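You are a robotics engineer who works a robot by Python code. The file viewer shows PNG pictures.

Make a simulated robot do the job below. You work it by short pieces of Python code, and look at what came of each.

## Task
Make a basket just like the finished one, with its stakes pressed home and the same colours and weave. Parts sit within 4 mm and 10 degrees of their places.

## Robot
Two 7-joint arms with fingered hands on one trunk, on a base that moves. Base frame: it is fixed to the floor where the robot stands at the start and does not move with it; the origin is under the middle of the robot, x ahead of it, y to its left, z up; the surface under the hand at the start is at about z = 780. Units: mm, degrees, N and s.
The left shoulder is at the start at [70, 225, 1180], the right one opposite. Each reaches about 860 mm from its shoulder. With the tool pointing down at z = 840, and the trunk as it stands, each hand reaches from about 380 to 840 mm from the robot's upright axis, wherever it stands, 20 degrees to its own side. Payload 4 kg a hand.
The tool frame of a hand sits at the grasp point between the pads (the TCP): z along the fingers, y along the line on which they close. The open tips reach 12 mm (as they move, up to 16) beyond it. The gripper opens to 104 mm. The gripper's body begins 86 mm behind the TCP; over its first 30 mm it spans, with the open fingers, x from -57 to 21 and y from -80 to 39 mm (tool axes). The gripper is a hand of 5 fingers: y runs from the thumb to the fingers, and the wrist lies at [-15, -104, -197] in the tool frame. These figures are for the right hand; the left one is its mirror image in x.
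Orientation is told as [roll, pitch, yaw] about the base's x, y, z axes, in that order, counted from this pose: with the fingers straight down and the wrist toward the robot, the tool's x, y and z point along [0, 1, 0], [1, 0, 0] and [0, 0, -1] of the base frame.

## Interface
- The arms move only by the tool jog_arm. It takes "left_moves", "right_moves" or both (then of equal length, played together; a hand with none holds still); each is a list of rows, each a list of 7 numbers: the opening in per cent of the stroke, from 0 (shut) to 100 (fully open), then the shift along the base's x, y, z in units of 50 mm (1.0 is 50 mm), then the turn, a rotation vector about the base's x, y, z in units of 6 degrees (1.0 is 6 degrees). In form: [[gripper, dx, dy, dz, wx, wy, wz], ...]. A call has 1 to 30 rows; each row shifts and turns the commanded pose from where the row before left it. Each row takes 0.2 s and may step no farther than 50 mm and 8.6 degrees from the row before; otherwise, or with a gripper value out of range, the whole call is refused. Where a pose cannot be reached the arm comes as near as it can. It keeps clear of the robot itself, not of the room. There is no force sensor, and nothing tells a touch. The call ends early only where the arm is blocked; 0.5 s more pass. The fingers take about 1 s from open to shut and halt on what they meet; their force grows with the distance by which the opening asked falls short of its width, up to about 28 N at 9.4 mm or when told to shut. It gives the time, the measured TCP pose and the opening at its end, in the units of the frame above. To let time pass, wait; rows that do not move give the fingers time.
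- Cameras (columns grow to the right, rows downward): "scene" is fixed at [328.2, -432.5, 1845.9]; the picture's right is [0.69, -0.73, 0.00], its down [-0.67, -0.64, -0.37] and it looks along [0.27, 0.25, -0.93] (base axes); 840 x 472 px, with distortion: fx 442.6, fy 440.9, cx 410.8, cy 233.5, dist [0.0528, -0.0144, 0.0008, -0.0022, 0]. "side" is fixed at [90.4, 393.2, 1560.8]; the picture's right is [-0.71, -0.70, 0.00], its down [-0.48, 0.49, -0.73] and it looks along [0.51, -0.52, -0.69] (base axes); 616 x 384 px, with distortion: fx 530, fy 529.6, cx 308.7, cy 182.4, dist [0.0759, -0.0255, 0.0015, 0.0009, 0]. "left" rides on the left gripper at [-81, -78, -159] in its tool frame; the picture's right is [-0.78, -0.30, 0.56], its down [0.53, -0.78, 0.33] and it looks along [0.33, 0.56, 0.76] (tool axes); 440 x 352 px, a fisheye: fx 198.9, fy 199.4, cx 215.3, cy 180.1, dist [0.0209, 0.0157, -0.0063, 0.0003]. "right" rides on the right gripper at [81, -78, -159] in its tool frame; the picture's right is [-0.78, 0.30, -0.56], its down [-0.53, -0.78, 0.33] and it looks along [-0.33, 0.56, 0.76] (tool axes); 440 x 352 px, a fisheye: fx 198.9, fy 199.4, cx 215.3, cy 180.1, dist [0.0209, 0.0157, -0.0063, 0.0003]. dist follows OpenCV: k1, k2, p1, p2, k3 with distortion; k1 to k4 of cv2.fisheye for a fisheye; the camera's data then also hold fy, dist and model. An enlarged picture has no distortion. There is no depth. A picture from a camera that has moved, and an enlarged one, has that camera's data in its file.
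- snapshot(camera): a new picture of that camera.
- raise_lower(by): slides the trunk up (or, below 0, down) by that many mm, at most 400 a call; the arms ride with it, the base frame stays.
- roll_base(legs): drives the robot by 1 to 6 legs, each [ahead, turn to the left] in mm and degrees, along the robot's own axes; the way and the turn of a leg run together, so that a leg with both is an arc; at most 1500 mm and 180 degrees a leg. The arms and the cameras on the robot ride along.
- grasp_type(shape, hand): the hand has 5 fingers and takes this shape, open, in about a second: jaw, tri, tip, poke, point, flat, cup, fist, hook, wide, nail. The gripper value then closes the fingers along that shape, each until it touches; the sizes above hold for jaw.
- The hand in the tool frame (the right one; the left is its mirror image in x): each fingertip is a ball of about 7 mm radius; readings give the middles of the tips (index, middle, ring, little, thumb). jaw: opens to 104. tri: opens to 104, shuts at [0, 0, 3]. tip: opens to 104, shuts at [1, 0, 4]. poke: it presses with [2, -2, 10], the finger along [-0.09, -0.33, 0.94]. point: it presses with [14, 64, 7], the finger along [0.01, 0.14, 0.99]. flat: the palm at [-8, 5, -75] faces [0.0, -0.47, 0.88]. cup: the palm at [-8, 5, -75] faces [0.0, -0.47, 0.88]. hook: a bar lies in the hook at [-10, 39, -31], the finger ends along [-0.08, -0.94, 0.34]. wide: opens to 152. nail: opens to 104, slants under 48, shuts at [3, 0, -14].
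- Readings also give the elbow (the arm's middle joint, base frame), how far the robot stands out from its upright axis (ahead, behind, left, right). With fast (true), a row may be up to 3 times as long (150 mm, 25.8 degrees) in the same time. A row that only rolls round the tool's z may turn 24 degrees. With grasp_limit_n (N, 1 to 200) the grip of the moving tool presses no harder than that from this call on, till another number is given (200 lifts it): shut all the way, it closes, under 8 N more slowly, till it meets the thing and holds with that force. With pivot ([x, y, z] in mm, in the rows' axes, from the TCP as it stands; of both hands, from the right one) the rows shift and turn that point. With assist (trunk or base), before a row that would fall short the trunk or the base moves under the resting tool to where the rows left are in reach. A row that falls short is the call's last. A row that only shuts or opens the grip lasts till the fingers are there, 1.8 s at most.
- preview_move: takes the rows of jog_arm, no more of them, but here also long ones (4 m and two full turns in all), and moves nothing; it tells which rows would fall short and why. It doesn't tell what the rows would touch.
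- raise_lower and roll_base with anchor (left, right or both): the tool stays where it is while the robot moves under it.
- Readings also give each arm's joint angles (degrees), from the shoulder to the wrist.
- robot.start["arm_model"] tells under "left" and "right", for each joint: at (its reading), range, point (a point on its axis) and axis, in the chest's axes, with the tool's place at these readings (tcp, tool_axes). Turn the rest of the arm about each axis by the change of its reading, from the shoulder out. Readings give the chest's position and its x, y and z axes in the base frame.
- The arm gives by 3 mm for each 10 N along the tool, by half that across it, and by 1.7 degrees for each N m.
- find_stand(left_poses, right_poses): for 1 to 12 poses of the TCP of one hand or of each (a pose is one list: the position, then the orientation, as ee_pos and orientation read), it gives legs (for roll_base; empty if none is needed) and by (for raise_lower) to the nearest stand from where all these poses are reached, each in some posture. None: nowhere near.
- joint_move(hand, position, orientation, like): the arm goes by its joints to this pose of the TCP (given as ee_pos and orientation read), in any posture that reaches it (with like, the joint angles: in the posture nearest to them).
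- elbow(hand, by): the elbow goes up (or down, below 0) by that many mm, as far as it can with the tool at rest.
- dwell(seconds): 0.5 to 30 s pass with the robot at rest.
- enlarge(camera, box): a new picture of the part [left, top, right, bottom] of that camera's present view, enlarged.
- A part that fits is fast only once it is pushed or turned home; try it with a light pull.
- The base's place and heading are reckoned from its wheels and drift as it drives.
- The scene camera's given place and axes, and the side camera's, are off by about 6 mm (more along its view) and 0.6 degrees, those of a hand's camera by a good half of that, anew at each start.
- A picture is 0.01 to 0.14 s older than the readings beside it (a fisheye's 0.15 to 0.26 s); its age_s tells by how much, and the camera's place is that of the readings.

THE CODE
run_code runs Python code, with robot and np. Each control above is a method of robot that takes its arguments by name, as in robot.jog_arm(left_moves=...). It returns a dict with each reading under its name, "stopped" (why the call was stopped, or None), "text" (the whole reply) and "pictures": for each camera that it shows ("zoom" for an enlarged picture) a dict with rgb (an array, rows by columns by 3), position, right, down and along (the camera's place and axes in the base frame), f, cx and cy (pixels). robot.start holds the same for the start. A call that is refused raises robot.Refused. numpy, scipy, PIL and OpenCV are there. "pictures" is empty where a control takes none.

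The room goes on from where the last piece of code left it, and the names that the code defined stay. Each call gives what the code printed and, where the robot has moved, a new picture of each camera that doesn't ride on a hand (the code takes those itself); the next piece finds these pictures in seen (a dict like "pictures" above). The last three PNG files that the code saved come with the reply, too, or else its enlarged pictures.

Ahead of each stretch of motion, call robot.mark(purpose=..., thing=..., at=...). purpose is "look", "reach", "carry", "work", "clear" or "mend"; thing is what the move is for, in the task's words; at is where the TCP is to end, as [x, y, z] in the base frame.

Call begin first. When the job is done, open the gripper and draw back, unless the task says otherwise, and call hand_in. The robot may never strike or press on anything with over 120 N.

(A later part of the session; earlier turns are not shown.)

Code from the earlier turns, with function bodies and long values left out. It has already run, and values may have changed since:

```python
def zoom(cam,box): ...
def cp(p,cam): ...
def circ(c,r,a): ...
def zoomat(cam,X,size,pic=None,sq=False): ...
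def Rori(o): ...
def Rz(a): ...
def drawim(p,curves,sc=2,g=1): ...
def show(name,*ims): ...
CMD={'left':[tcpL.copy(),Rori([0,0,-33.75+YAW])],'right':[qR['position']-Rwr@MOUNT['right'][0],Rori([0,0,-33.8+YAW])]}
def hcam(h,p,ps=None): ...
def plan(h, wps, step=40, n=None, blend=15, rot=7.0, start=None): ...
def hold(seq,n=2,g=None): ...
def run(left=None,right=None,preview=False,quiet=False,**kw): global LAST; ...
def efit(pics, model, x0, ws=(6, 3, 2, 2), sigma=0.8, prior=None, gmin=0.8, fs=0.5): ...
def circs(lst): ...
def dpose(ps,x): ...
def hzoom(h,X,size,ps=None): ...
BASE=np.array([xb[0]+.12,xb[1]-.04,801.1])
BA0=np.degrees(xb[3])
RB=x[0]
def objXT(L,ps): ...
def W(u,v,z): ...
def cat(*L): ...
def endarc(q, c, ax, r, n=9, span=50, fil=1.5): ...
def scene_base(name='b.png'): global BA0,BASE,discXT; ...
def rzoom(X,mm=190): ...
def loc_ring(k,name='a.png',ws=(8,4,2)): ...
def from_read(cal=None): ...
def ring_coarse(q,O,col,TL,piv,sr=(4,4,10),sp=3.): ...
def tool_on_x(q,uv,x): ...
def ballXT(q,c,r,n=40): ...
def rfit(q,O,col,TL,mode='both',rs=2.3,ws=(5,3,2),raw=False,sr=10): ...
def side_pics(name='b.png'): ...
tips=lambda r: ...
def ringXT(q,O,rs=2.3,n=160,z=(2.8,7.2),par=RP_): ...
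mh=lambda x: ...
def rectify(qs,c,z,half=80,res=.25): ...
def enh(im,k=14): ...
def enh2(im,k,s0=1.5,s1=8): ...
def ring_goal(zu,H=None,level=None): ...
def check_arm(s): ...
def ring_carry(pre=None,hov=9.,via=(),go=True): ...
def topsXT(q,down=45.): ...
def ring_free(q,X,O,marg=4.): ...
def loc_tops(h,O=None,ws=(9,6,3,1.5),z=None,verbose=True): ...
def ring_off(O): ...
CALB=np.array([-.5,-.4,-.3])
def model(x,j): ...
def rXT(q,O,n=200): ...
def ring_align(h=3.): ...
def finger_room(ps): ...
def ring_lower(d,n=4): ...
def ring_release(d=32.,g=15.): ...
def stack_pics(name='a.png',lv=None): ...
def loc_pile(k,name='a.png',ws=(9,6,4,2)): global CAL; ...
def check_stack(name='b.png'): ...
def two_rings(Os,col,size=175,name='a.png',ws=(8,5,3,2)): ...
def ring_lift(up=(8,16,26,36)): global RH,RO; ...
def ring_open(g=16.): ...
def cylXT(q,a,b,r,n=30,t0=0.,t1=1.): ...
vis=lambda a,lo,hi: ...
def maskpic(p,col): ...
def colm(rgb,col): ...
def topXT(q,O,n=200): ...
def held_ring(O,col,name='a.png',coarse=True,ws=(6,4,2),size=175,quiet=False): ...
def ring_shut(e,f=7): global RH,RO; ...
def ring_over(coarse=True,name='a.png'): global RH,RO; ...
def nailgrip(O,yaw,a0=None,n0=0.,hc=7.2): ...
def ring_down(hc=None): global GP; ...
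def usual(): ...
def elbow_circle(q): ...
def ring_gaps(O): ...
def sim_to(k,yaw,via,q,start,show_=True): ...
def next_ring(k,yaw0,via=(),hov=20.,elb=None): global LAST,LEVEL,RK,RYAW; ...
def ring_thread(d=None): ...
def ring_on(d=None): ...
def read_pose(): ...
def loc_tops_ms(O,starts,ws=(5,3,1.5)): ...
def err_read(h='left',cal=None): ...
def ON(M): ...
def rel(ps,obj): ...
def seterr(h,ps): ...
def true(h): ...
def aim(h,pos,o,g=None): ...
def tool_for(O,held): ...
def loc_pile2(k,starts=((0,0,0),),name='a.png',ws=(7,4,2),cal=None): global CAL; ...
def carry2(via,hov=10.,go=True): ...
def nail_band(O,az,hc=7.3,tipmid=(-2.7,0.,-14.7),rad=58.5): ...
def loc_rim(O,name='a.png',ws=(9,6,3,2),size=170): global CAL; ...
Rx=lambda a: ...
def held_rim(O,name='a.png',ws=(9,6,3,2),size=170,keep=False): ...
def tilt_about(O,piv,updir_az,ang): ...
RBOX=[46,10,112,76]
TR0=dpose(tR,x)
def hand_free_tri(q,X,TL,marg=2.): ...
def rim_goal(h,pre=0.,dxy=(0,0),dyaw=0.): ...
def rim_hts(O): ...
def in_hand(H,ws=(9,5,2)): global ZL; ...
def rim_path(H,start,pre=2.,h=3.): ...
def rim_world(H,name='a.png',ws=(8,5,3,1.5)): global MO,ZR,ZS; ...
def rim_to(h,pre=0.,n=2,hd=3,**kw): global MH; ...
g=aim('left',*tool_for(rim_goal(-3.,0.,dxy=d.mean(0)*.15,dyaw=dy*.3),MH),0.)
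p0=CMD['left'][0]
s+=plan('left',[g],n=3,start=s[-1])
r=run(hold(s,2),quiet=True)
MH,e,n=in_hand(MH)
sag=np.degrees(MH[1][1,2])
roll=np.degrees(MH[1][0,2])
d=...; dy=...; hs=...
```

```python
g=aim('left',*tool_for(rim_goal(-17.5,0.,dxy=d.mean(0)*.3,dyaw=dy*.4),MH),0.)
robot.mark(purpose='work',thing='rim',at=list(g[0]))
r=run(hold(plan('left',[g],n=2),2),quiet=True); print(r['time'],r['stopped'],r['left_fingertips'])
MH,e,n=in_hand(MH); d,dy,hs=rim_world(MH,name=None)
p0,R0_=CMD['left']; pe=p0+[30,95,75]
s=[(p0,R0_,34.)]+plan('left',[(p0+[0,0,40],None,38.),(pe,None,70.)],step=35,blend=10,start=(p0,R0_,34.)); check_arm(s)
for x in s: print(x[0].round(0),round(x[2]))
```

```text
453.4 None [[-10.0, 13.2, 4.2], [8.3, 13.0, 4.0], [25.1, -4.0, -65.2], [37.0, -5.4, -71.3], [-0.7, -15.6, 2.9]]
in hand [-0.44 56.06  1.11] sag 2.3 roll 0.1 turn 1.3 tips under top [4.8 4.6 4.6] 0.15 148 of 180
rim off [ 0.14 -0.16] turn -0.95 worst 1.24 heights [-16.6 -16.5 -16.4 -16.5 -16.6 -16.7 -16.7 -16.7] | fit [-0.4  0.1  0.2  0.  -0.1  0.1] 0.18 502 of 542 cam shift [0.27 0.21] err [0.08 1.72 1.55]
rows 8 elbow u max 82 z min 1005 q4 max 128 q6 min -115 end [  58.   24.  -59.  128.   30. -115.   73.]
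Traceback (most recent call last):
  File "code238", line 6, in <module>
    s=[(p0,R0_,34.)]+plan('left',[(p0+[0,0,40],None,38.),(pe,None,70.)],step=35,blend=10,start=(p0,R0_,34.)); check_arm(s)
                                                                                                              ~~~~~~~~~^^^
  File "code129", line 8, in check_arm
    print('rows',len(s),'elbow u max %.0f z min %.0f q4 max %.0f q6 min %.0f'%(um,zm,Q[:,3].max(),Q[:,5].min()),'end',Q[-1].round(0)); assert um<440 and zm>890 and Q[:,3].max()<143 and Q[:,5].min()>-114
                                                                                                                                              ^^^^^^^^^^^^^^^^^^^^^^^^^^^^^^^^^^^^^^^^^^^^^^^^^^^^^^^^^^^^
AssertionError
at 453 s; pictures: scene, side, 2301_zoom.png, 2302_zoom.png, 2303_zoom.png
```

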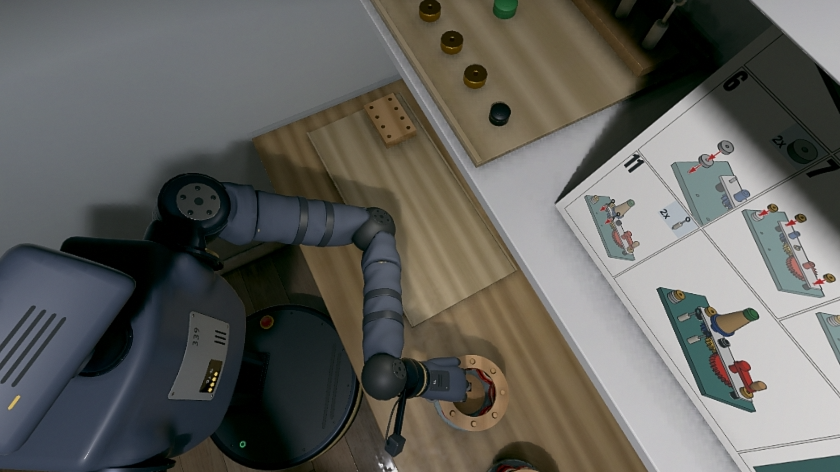

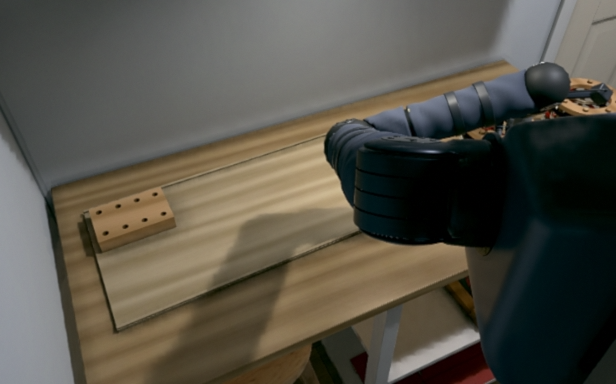

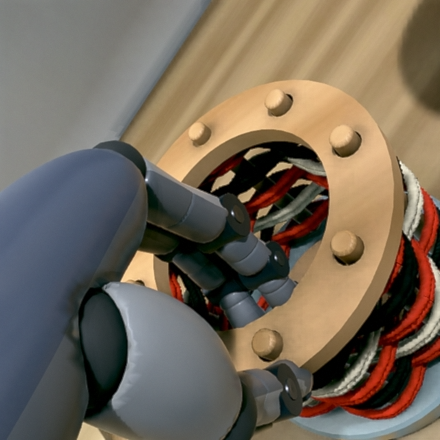

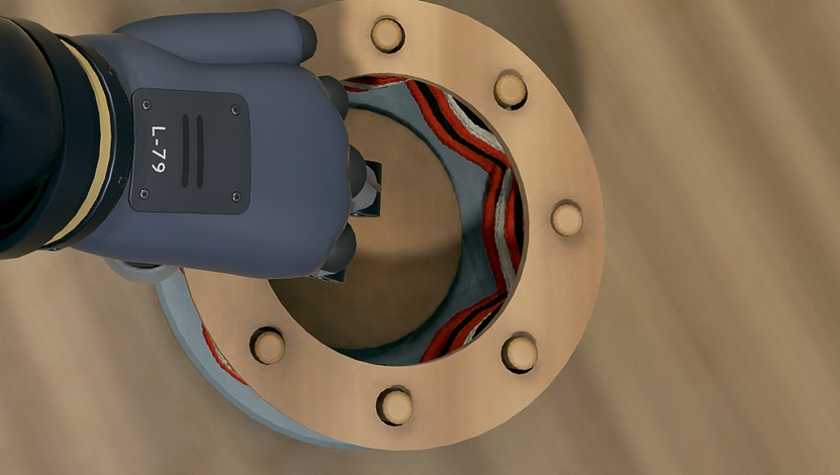

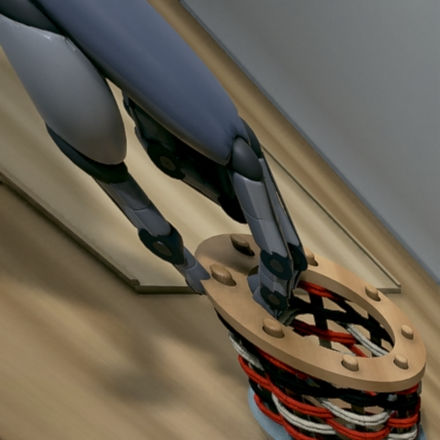

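```python
p0,R0_=CMD['left']; pe=W(-110,650,965); Re=Rori([0,-8,-48])
s=[(p0,R0_,34.)]+plan('left',[(p0+[0,0,22],None,36.),(p0+[8,8,48],None,40.),(pe,Re,100.)],step=36,blend=7,start=(p0,R0_,34.)); check_arm(s)
for x in s[:6]: print(x[0].round(0),round(x[2]))
robot.mark(purpose='clear',thing='rim',at=list(pe))
r=run(hold(s,2),quiet=True); print(r['time'],r['stopped'],r['left_width'],r['left_ee_pos'])
ZS=zoomat('scene',BASE+[0,0,118],160); qs=cp(ZS,'s')
MB=np.array([349.6,-716.6,801.1])
show('a.png',drawim(ZS,[],1.2),drawim(rzoom(BASE+[0,0,60],200),[],2))
```

```text
rows 11 elbow u max 267 z min 1005 q4 max 130 q6 min -107 end [ 49.  56. -49. 130.  35. -86.  61.]
[ 399. -470.  908.] 34
[ 399. -470.  918.] 35
[ 403. -466.  942.] 38
[ 423. -448.  957.] 45
[ 449. -425.  958.] 54
[ 476. -401.  959.] 64
457.2 None 103.5 [581.1, -312.2, 965.9]
at 457 s; pictures: scene, side, a.png
```

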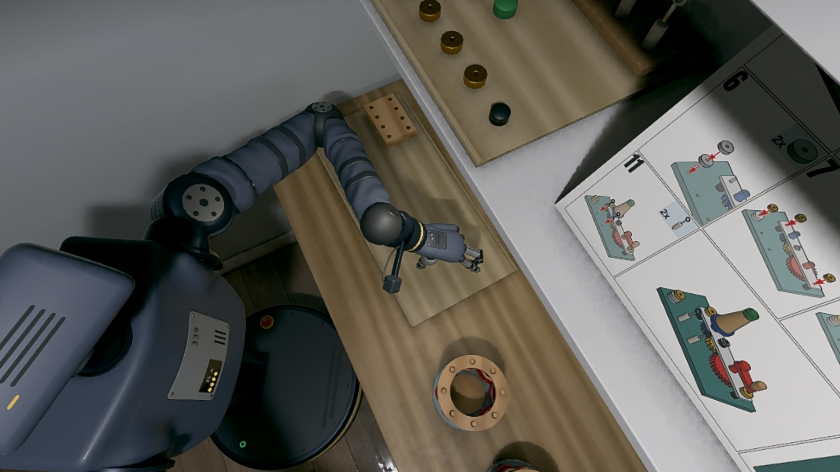

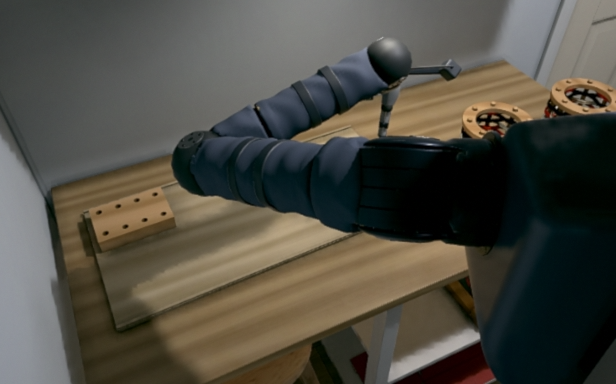

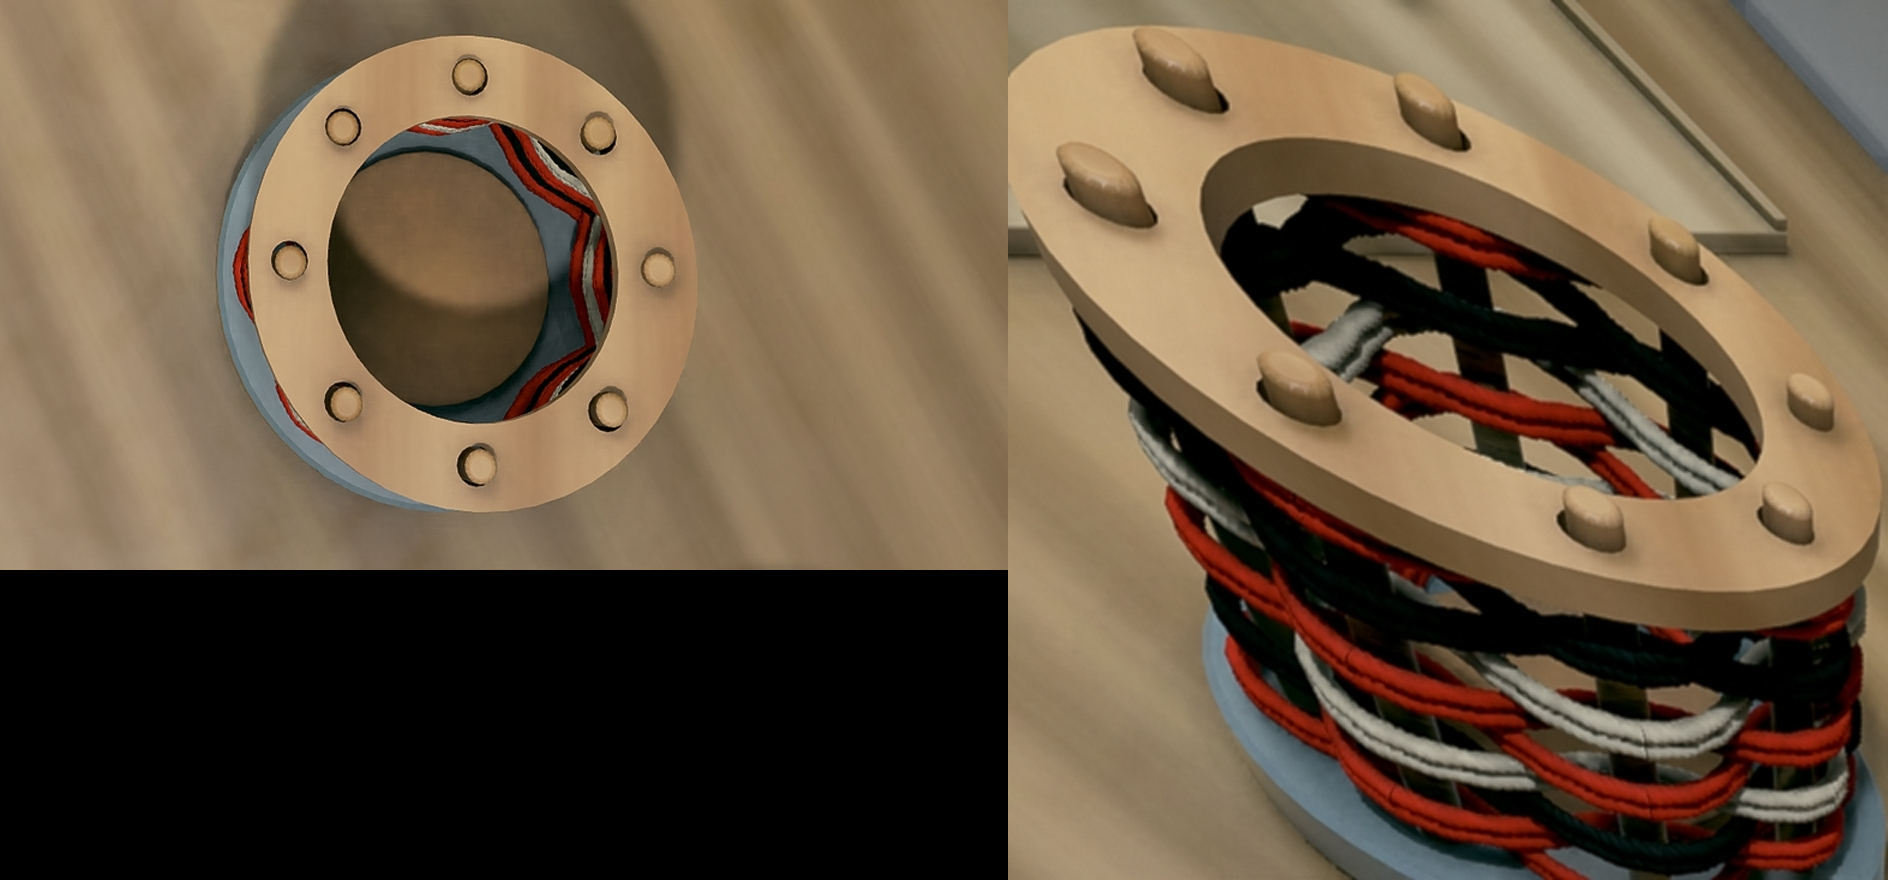

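```python
scene_base(None)
qs=cp(zoomat('scene',BASE+[0,0,118],160),'s'); qr=hcam('right',zoom('right',RBOX),TR0); qd=cp(zoomat('side',BASE+[0,0,110],104),'d')
Lc=circs([((0,0,0),71.05,120),((0,0,0),45.95,90)]); O=(np.r_[BASE[:2],911.],Rz(BA0)); Q=[qs,qr]
x,e,n=efit(Q,lambda x,j:(Q[j],*objXT(Lc,dpose(O,x))),np.zeros(6),(6,3,1.5),prior=lambda x:x/10); print('rim off its place',x.round(2),e,n)
zr1=rzoom(BASE+[0,0,55],210); zr2=rzoom(MB+[0,0,55],230); zd=zoomat('side',(BASE+MB)/2+[0,0,80],170)
err_read(cal=CALB); TL=true('left'); zl1=hzoom('left',BASE+[0,0,55],100,TL); zl2=hzoom('left',MB+[0,0,55],70,TL)
show('a.png',drawim(zr1,[],2),drawim(zr2,[],2)); show('b.png',drawim(zl1,[],2),drawim(zl2,[],2)); show('c.png',drawim(zd,[],2))
```

```text
base moved [ 0.   -0.08 -0.06] 0.25 162
disc off [-1.5   1.12] 0.17 80
tops off [[0.1, 0.1], [-0.0, 0.0], [0.0, 0.0], [-0.3, 0.7], [0.1, -0.1], [-0.1, -0.0], [0.4, -0.5], [0.7, -0.6]]
rim off its place [-0.01  0.09 -1.08  0.01 -0.06 -0.21] 0.14 414
at 457 s; pictures: a.png, b.png, c.png
```

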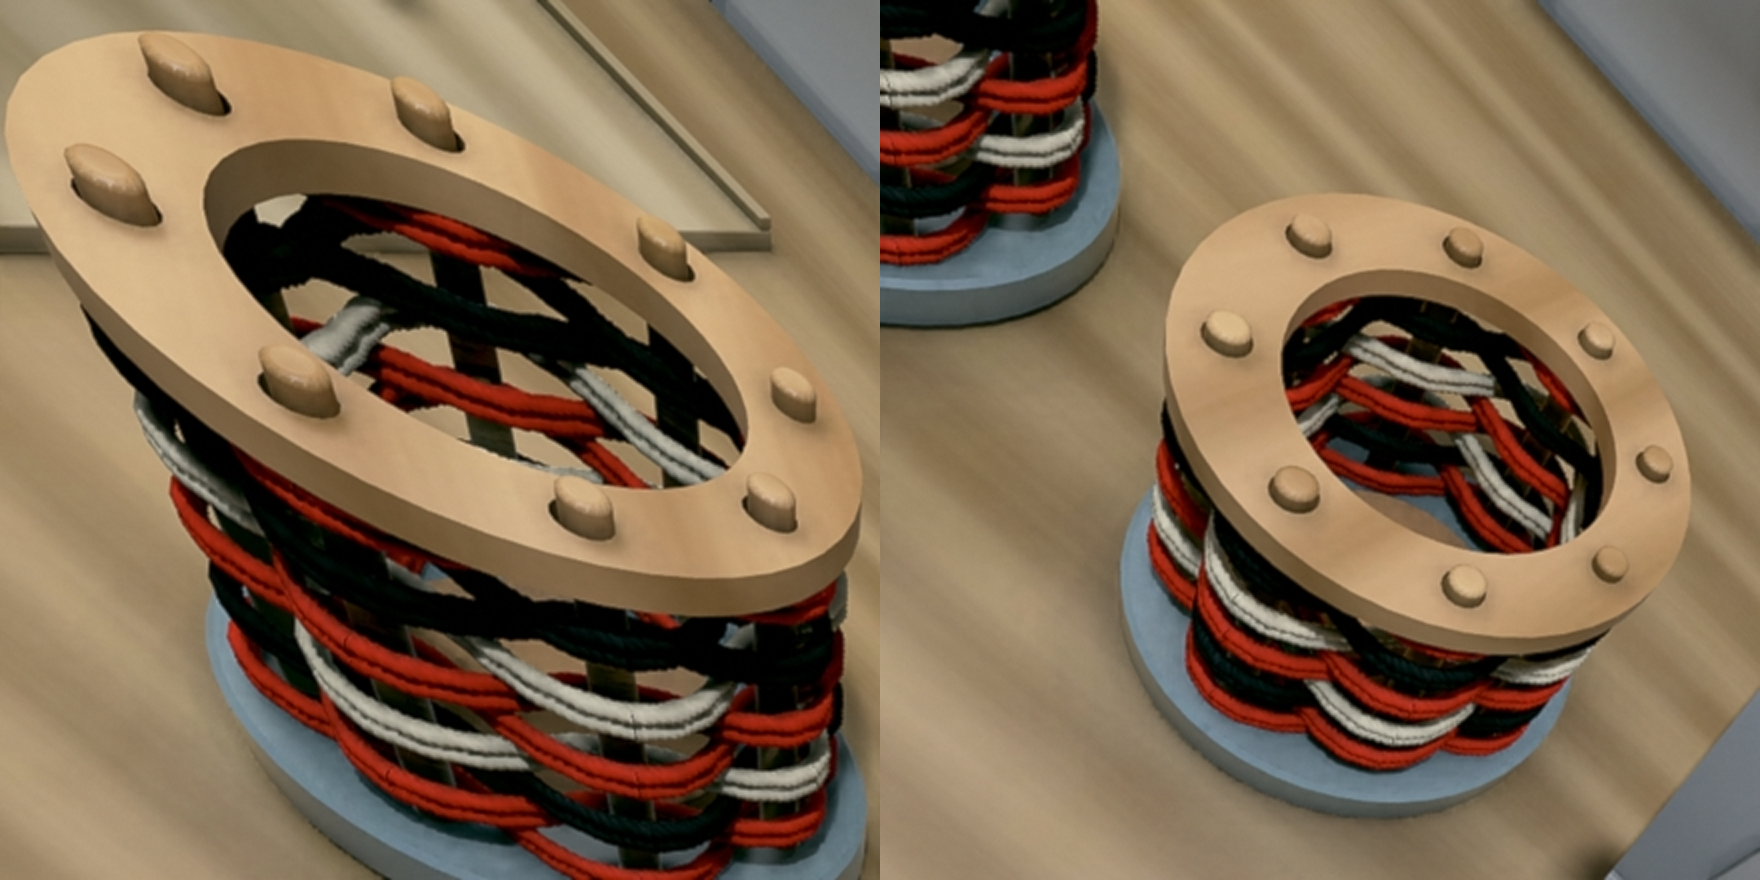

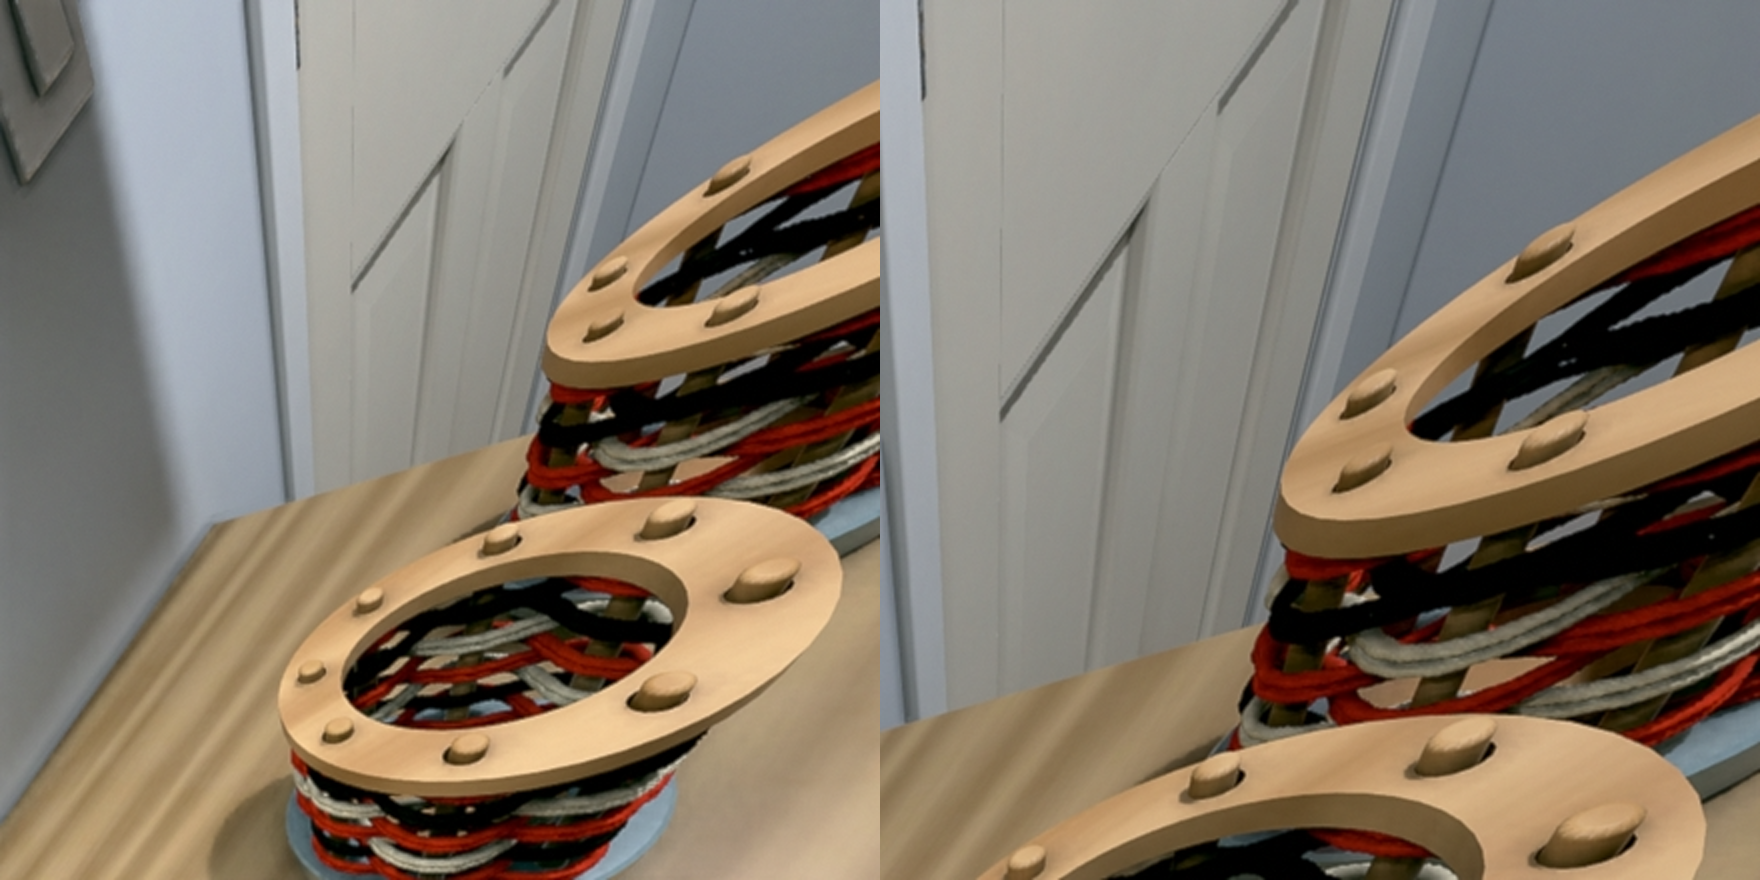

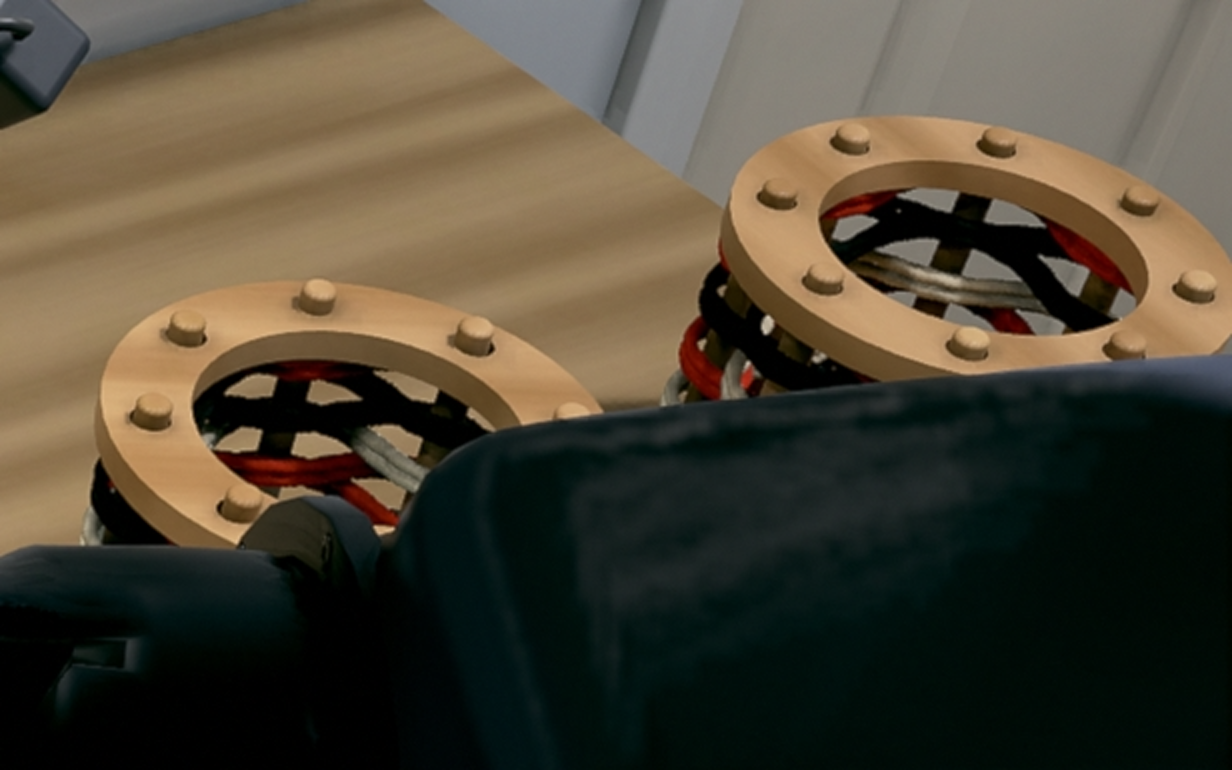

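```python
def heights(z,c,a0s):
    q=hcam('right',z,TR0); O=(np.r_[c[:2],910.5],np.eye(3))
    x,e,n=efit([q],lambda x,j:(q,*objXT(Lc,dpose(O,np.r_[x,0,0,0]))),np.zeros(3),(14,8,4,2,1.5)); C=O[0]+x; best=None
    def tops(a,h): 
        H=circ(C+[0,0,h],58.1,np.radians(a-45*np.arange(8))); return cat(*[endarc(q,p,np.array([0,0,1.]),4.95,15,70) for p in H])
    for a in a0s:
        y,e2,n2=efit([q],lambda y,j:(q,*tops(*y)),[a,6.5],(4,2,1.5),gmin=.5)
        if best is None or e2-n2/300<best[0]: best=(e2-n2/300,y,e2,n2)
    az=np.arctan2(*(q['position']-C)[1::-1]); aa=az+np.radians(np.linspace(-50,50,60))
    arc=lambda r,h:(circ([C[0],C[1],h],r,aa),circ([C[0],C[1],h],r,aa+.01))
    b=min([efit([q],lambda w,j:(q,*arc(w[0],w[1])),[r0,C[2]-109.5],(6,3,1.5),gmin=.4,prior=lambda w:[(w[0]-r0)/.01]) for r0 in (RB,)],key=lambda t:t[1])
    print('rim top',C.round(1),e,n,'| stakes proud %.1f (yaw %.1f)'%(best[1][1],best[1][0]),best[2:],'| rim top over base top %.1f'%(C[2]-b[0][1]),b[1:])
    return drawim(q,[objXT(Lc,(C,np.eye(3)))[0],tops(*best[1])[0],arc(*b[0])[0]],2,.8)
qs=cp(zoomat('scene',BASE+[0,0,60],160),'s'); aa=np.radians(np.linspace(120,215,50))
rb,e,n=efit([qs],lambda w,j:(qs,circ(BASE,w[0],aa),circ(BASE,w[0],aa+.01)),[77.],(6,3,1.5),gmin=.3); RB=rb[0]; print('base radius',rb,e,n)
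i1=heights(zoom('right',[31,0,123,92]),BASE,[BA0]); i2=heights(zr2,MB,range(0,45,4)); show('a.png',i1,i2)
```

```text
base radius [75.88] 0.12 50
rim top [ 436.6 -509.9  910. ] 0.14 200 | stakes proud 7.0 (yaw 42.3) (0.27, 93) | rim top over base top 111.7 (0.09, 34)
rim top [ 349.8 -718.   911.8] 0.13 210 | stakes proud 5.1 (yaw 20.4) (0.4, 93) | rim top over base top 113.5 (0.13, 60)
at 457 s; pictures: a.png
```

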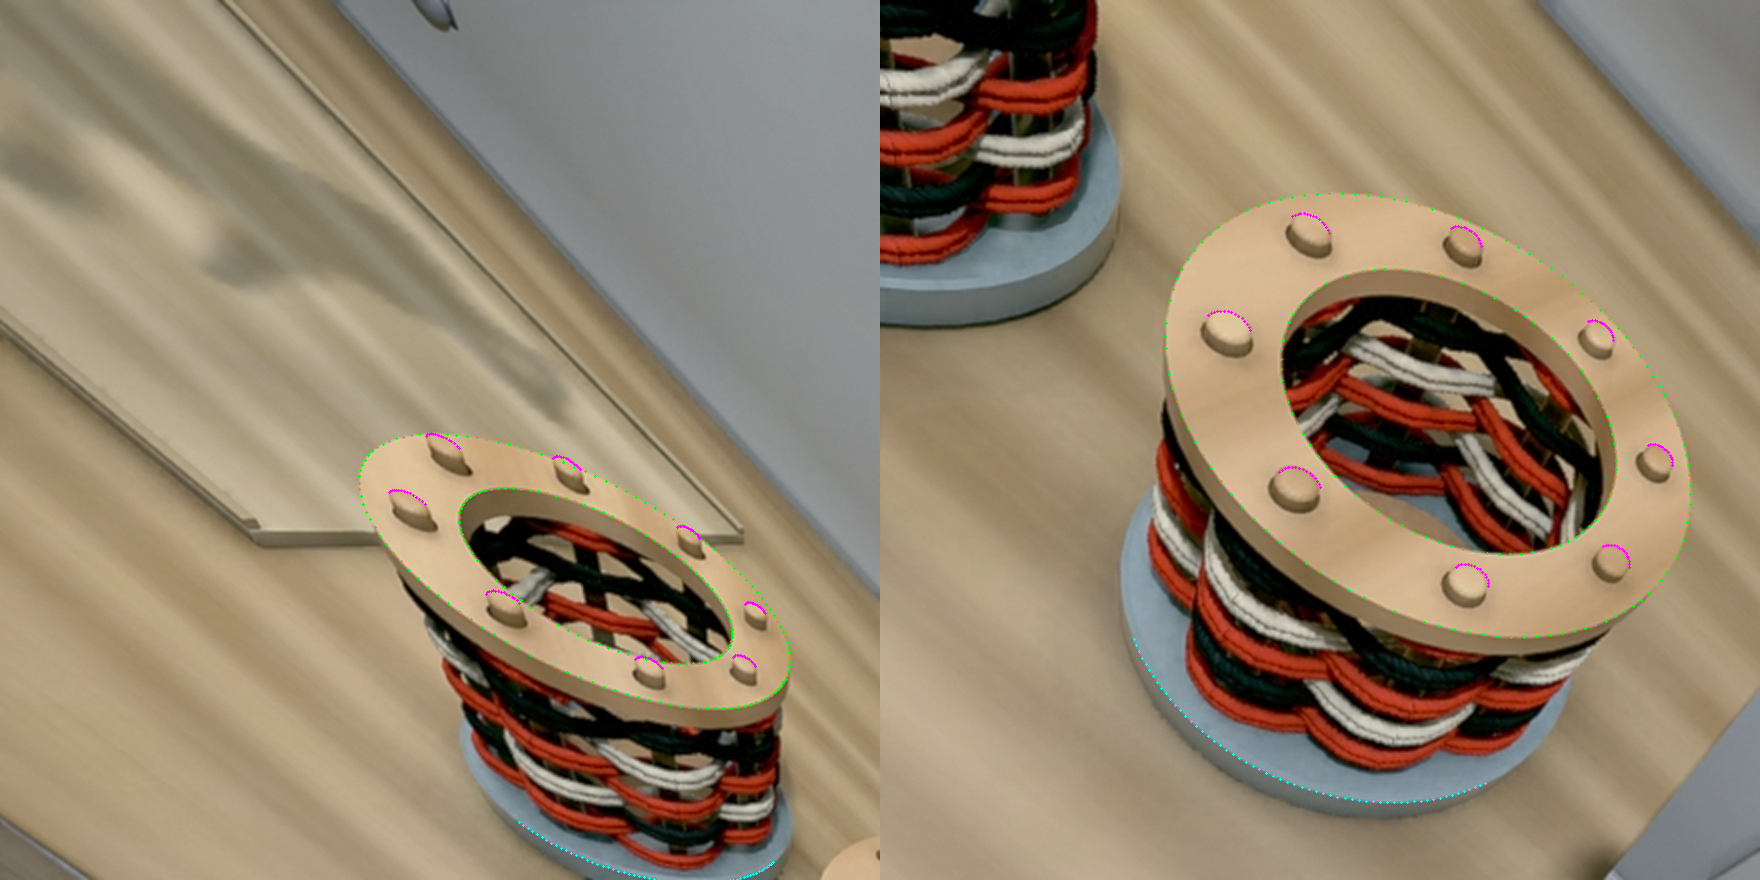

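Request:
hand_in()

```text
Handed in.
```

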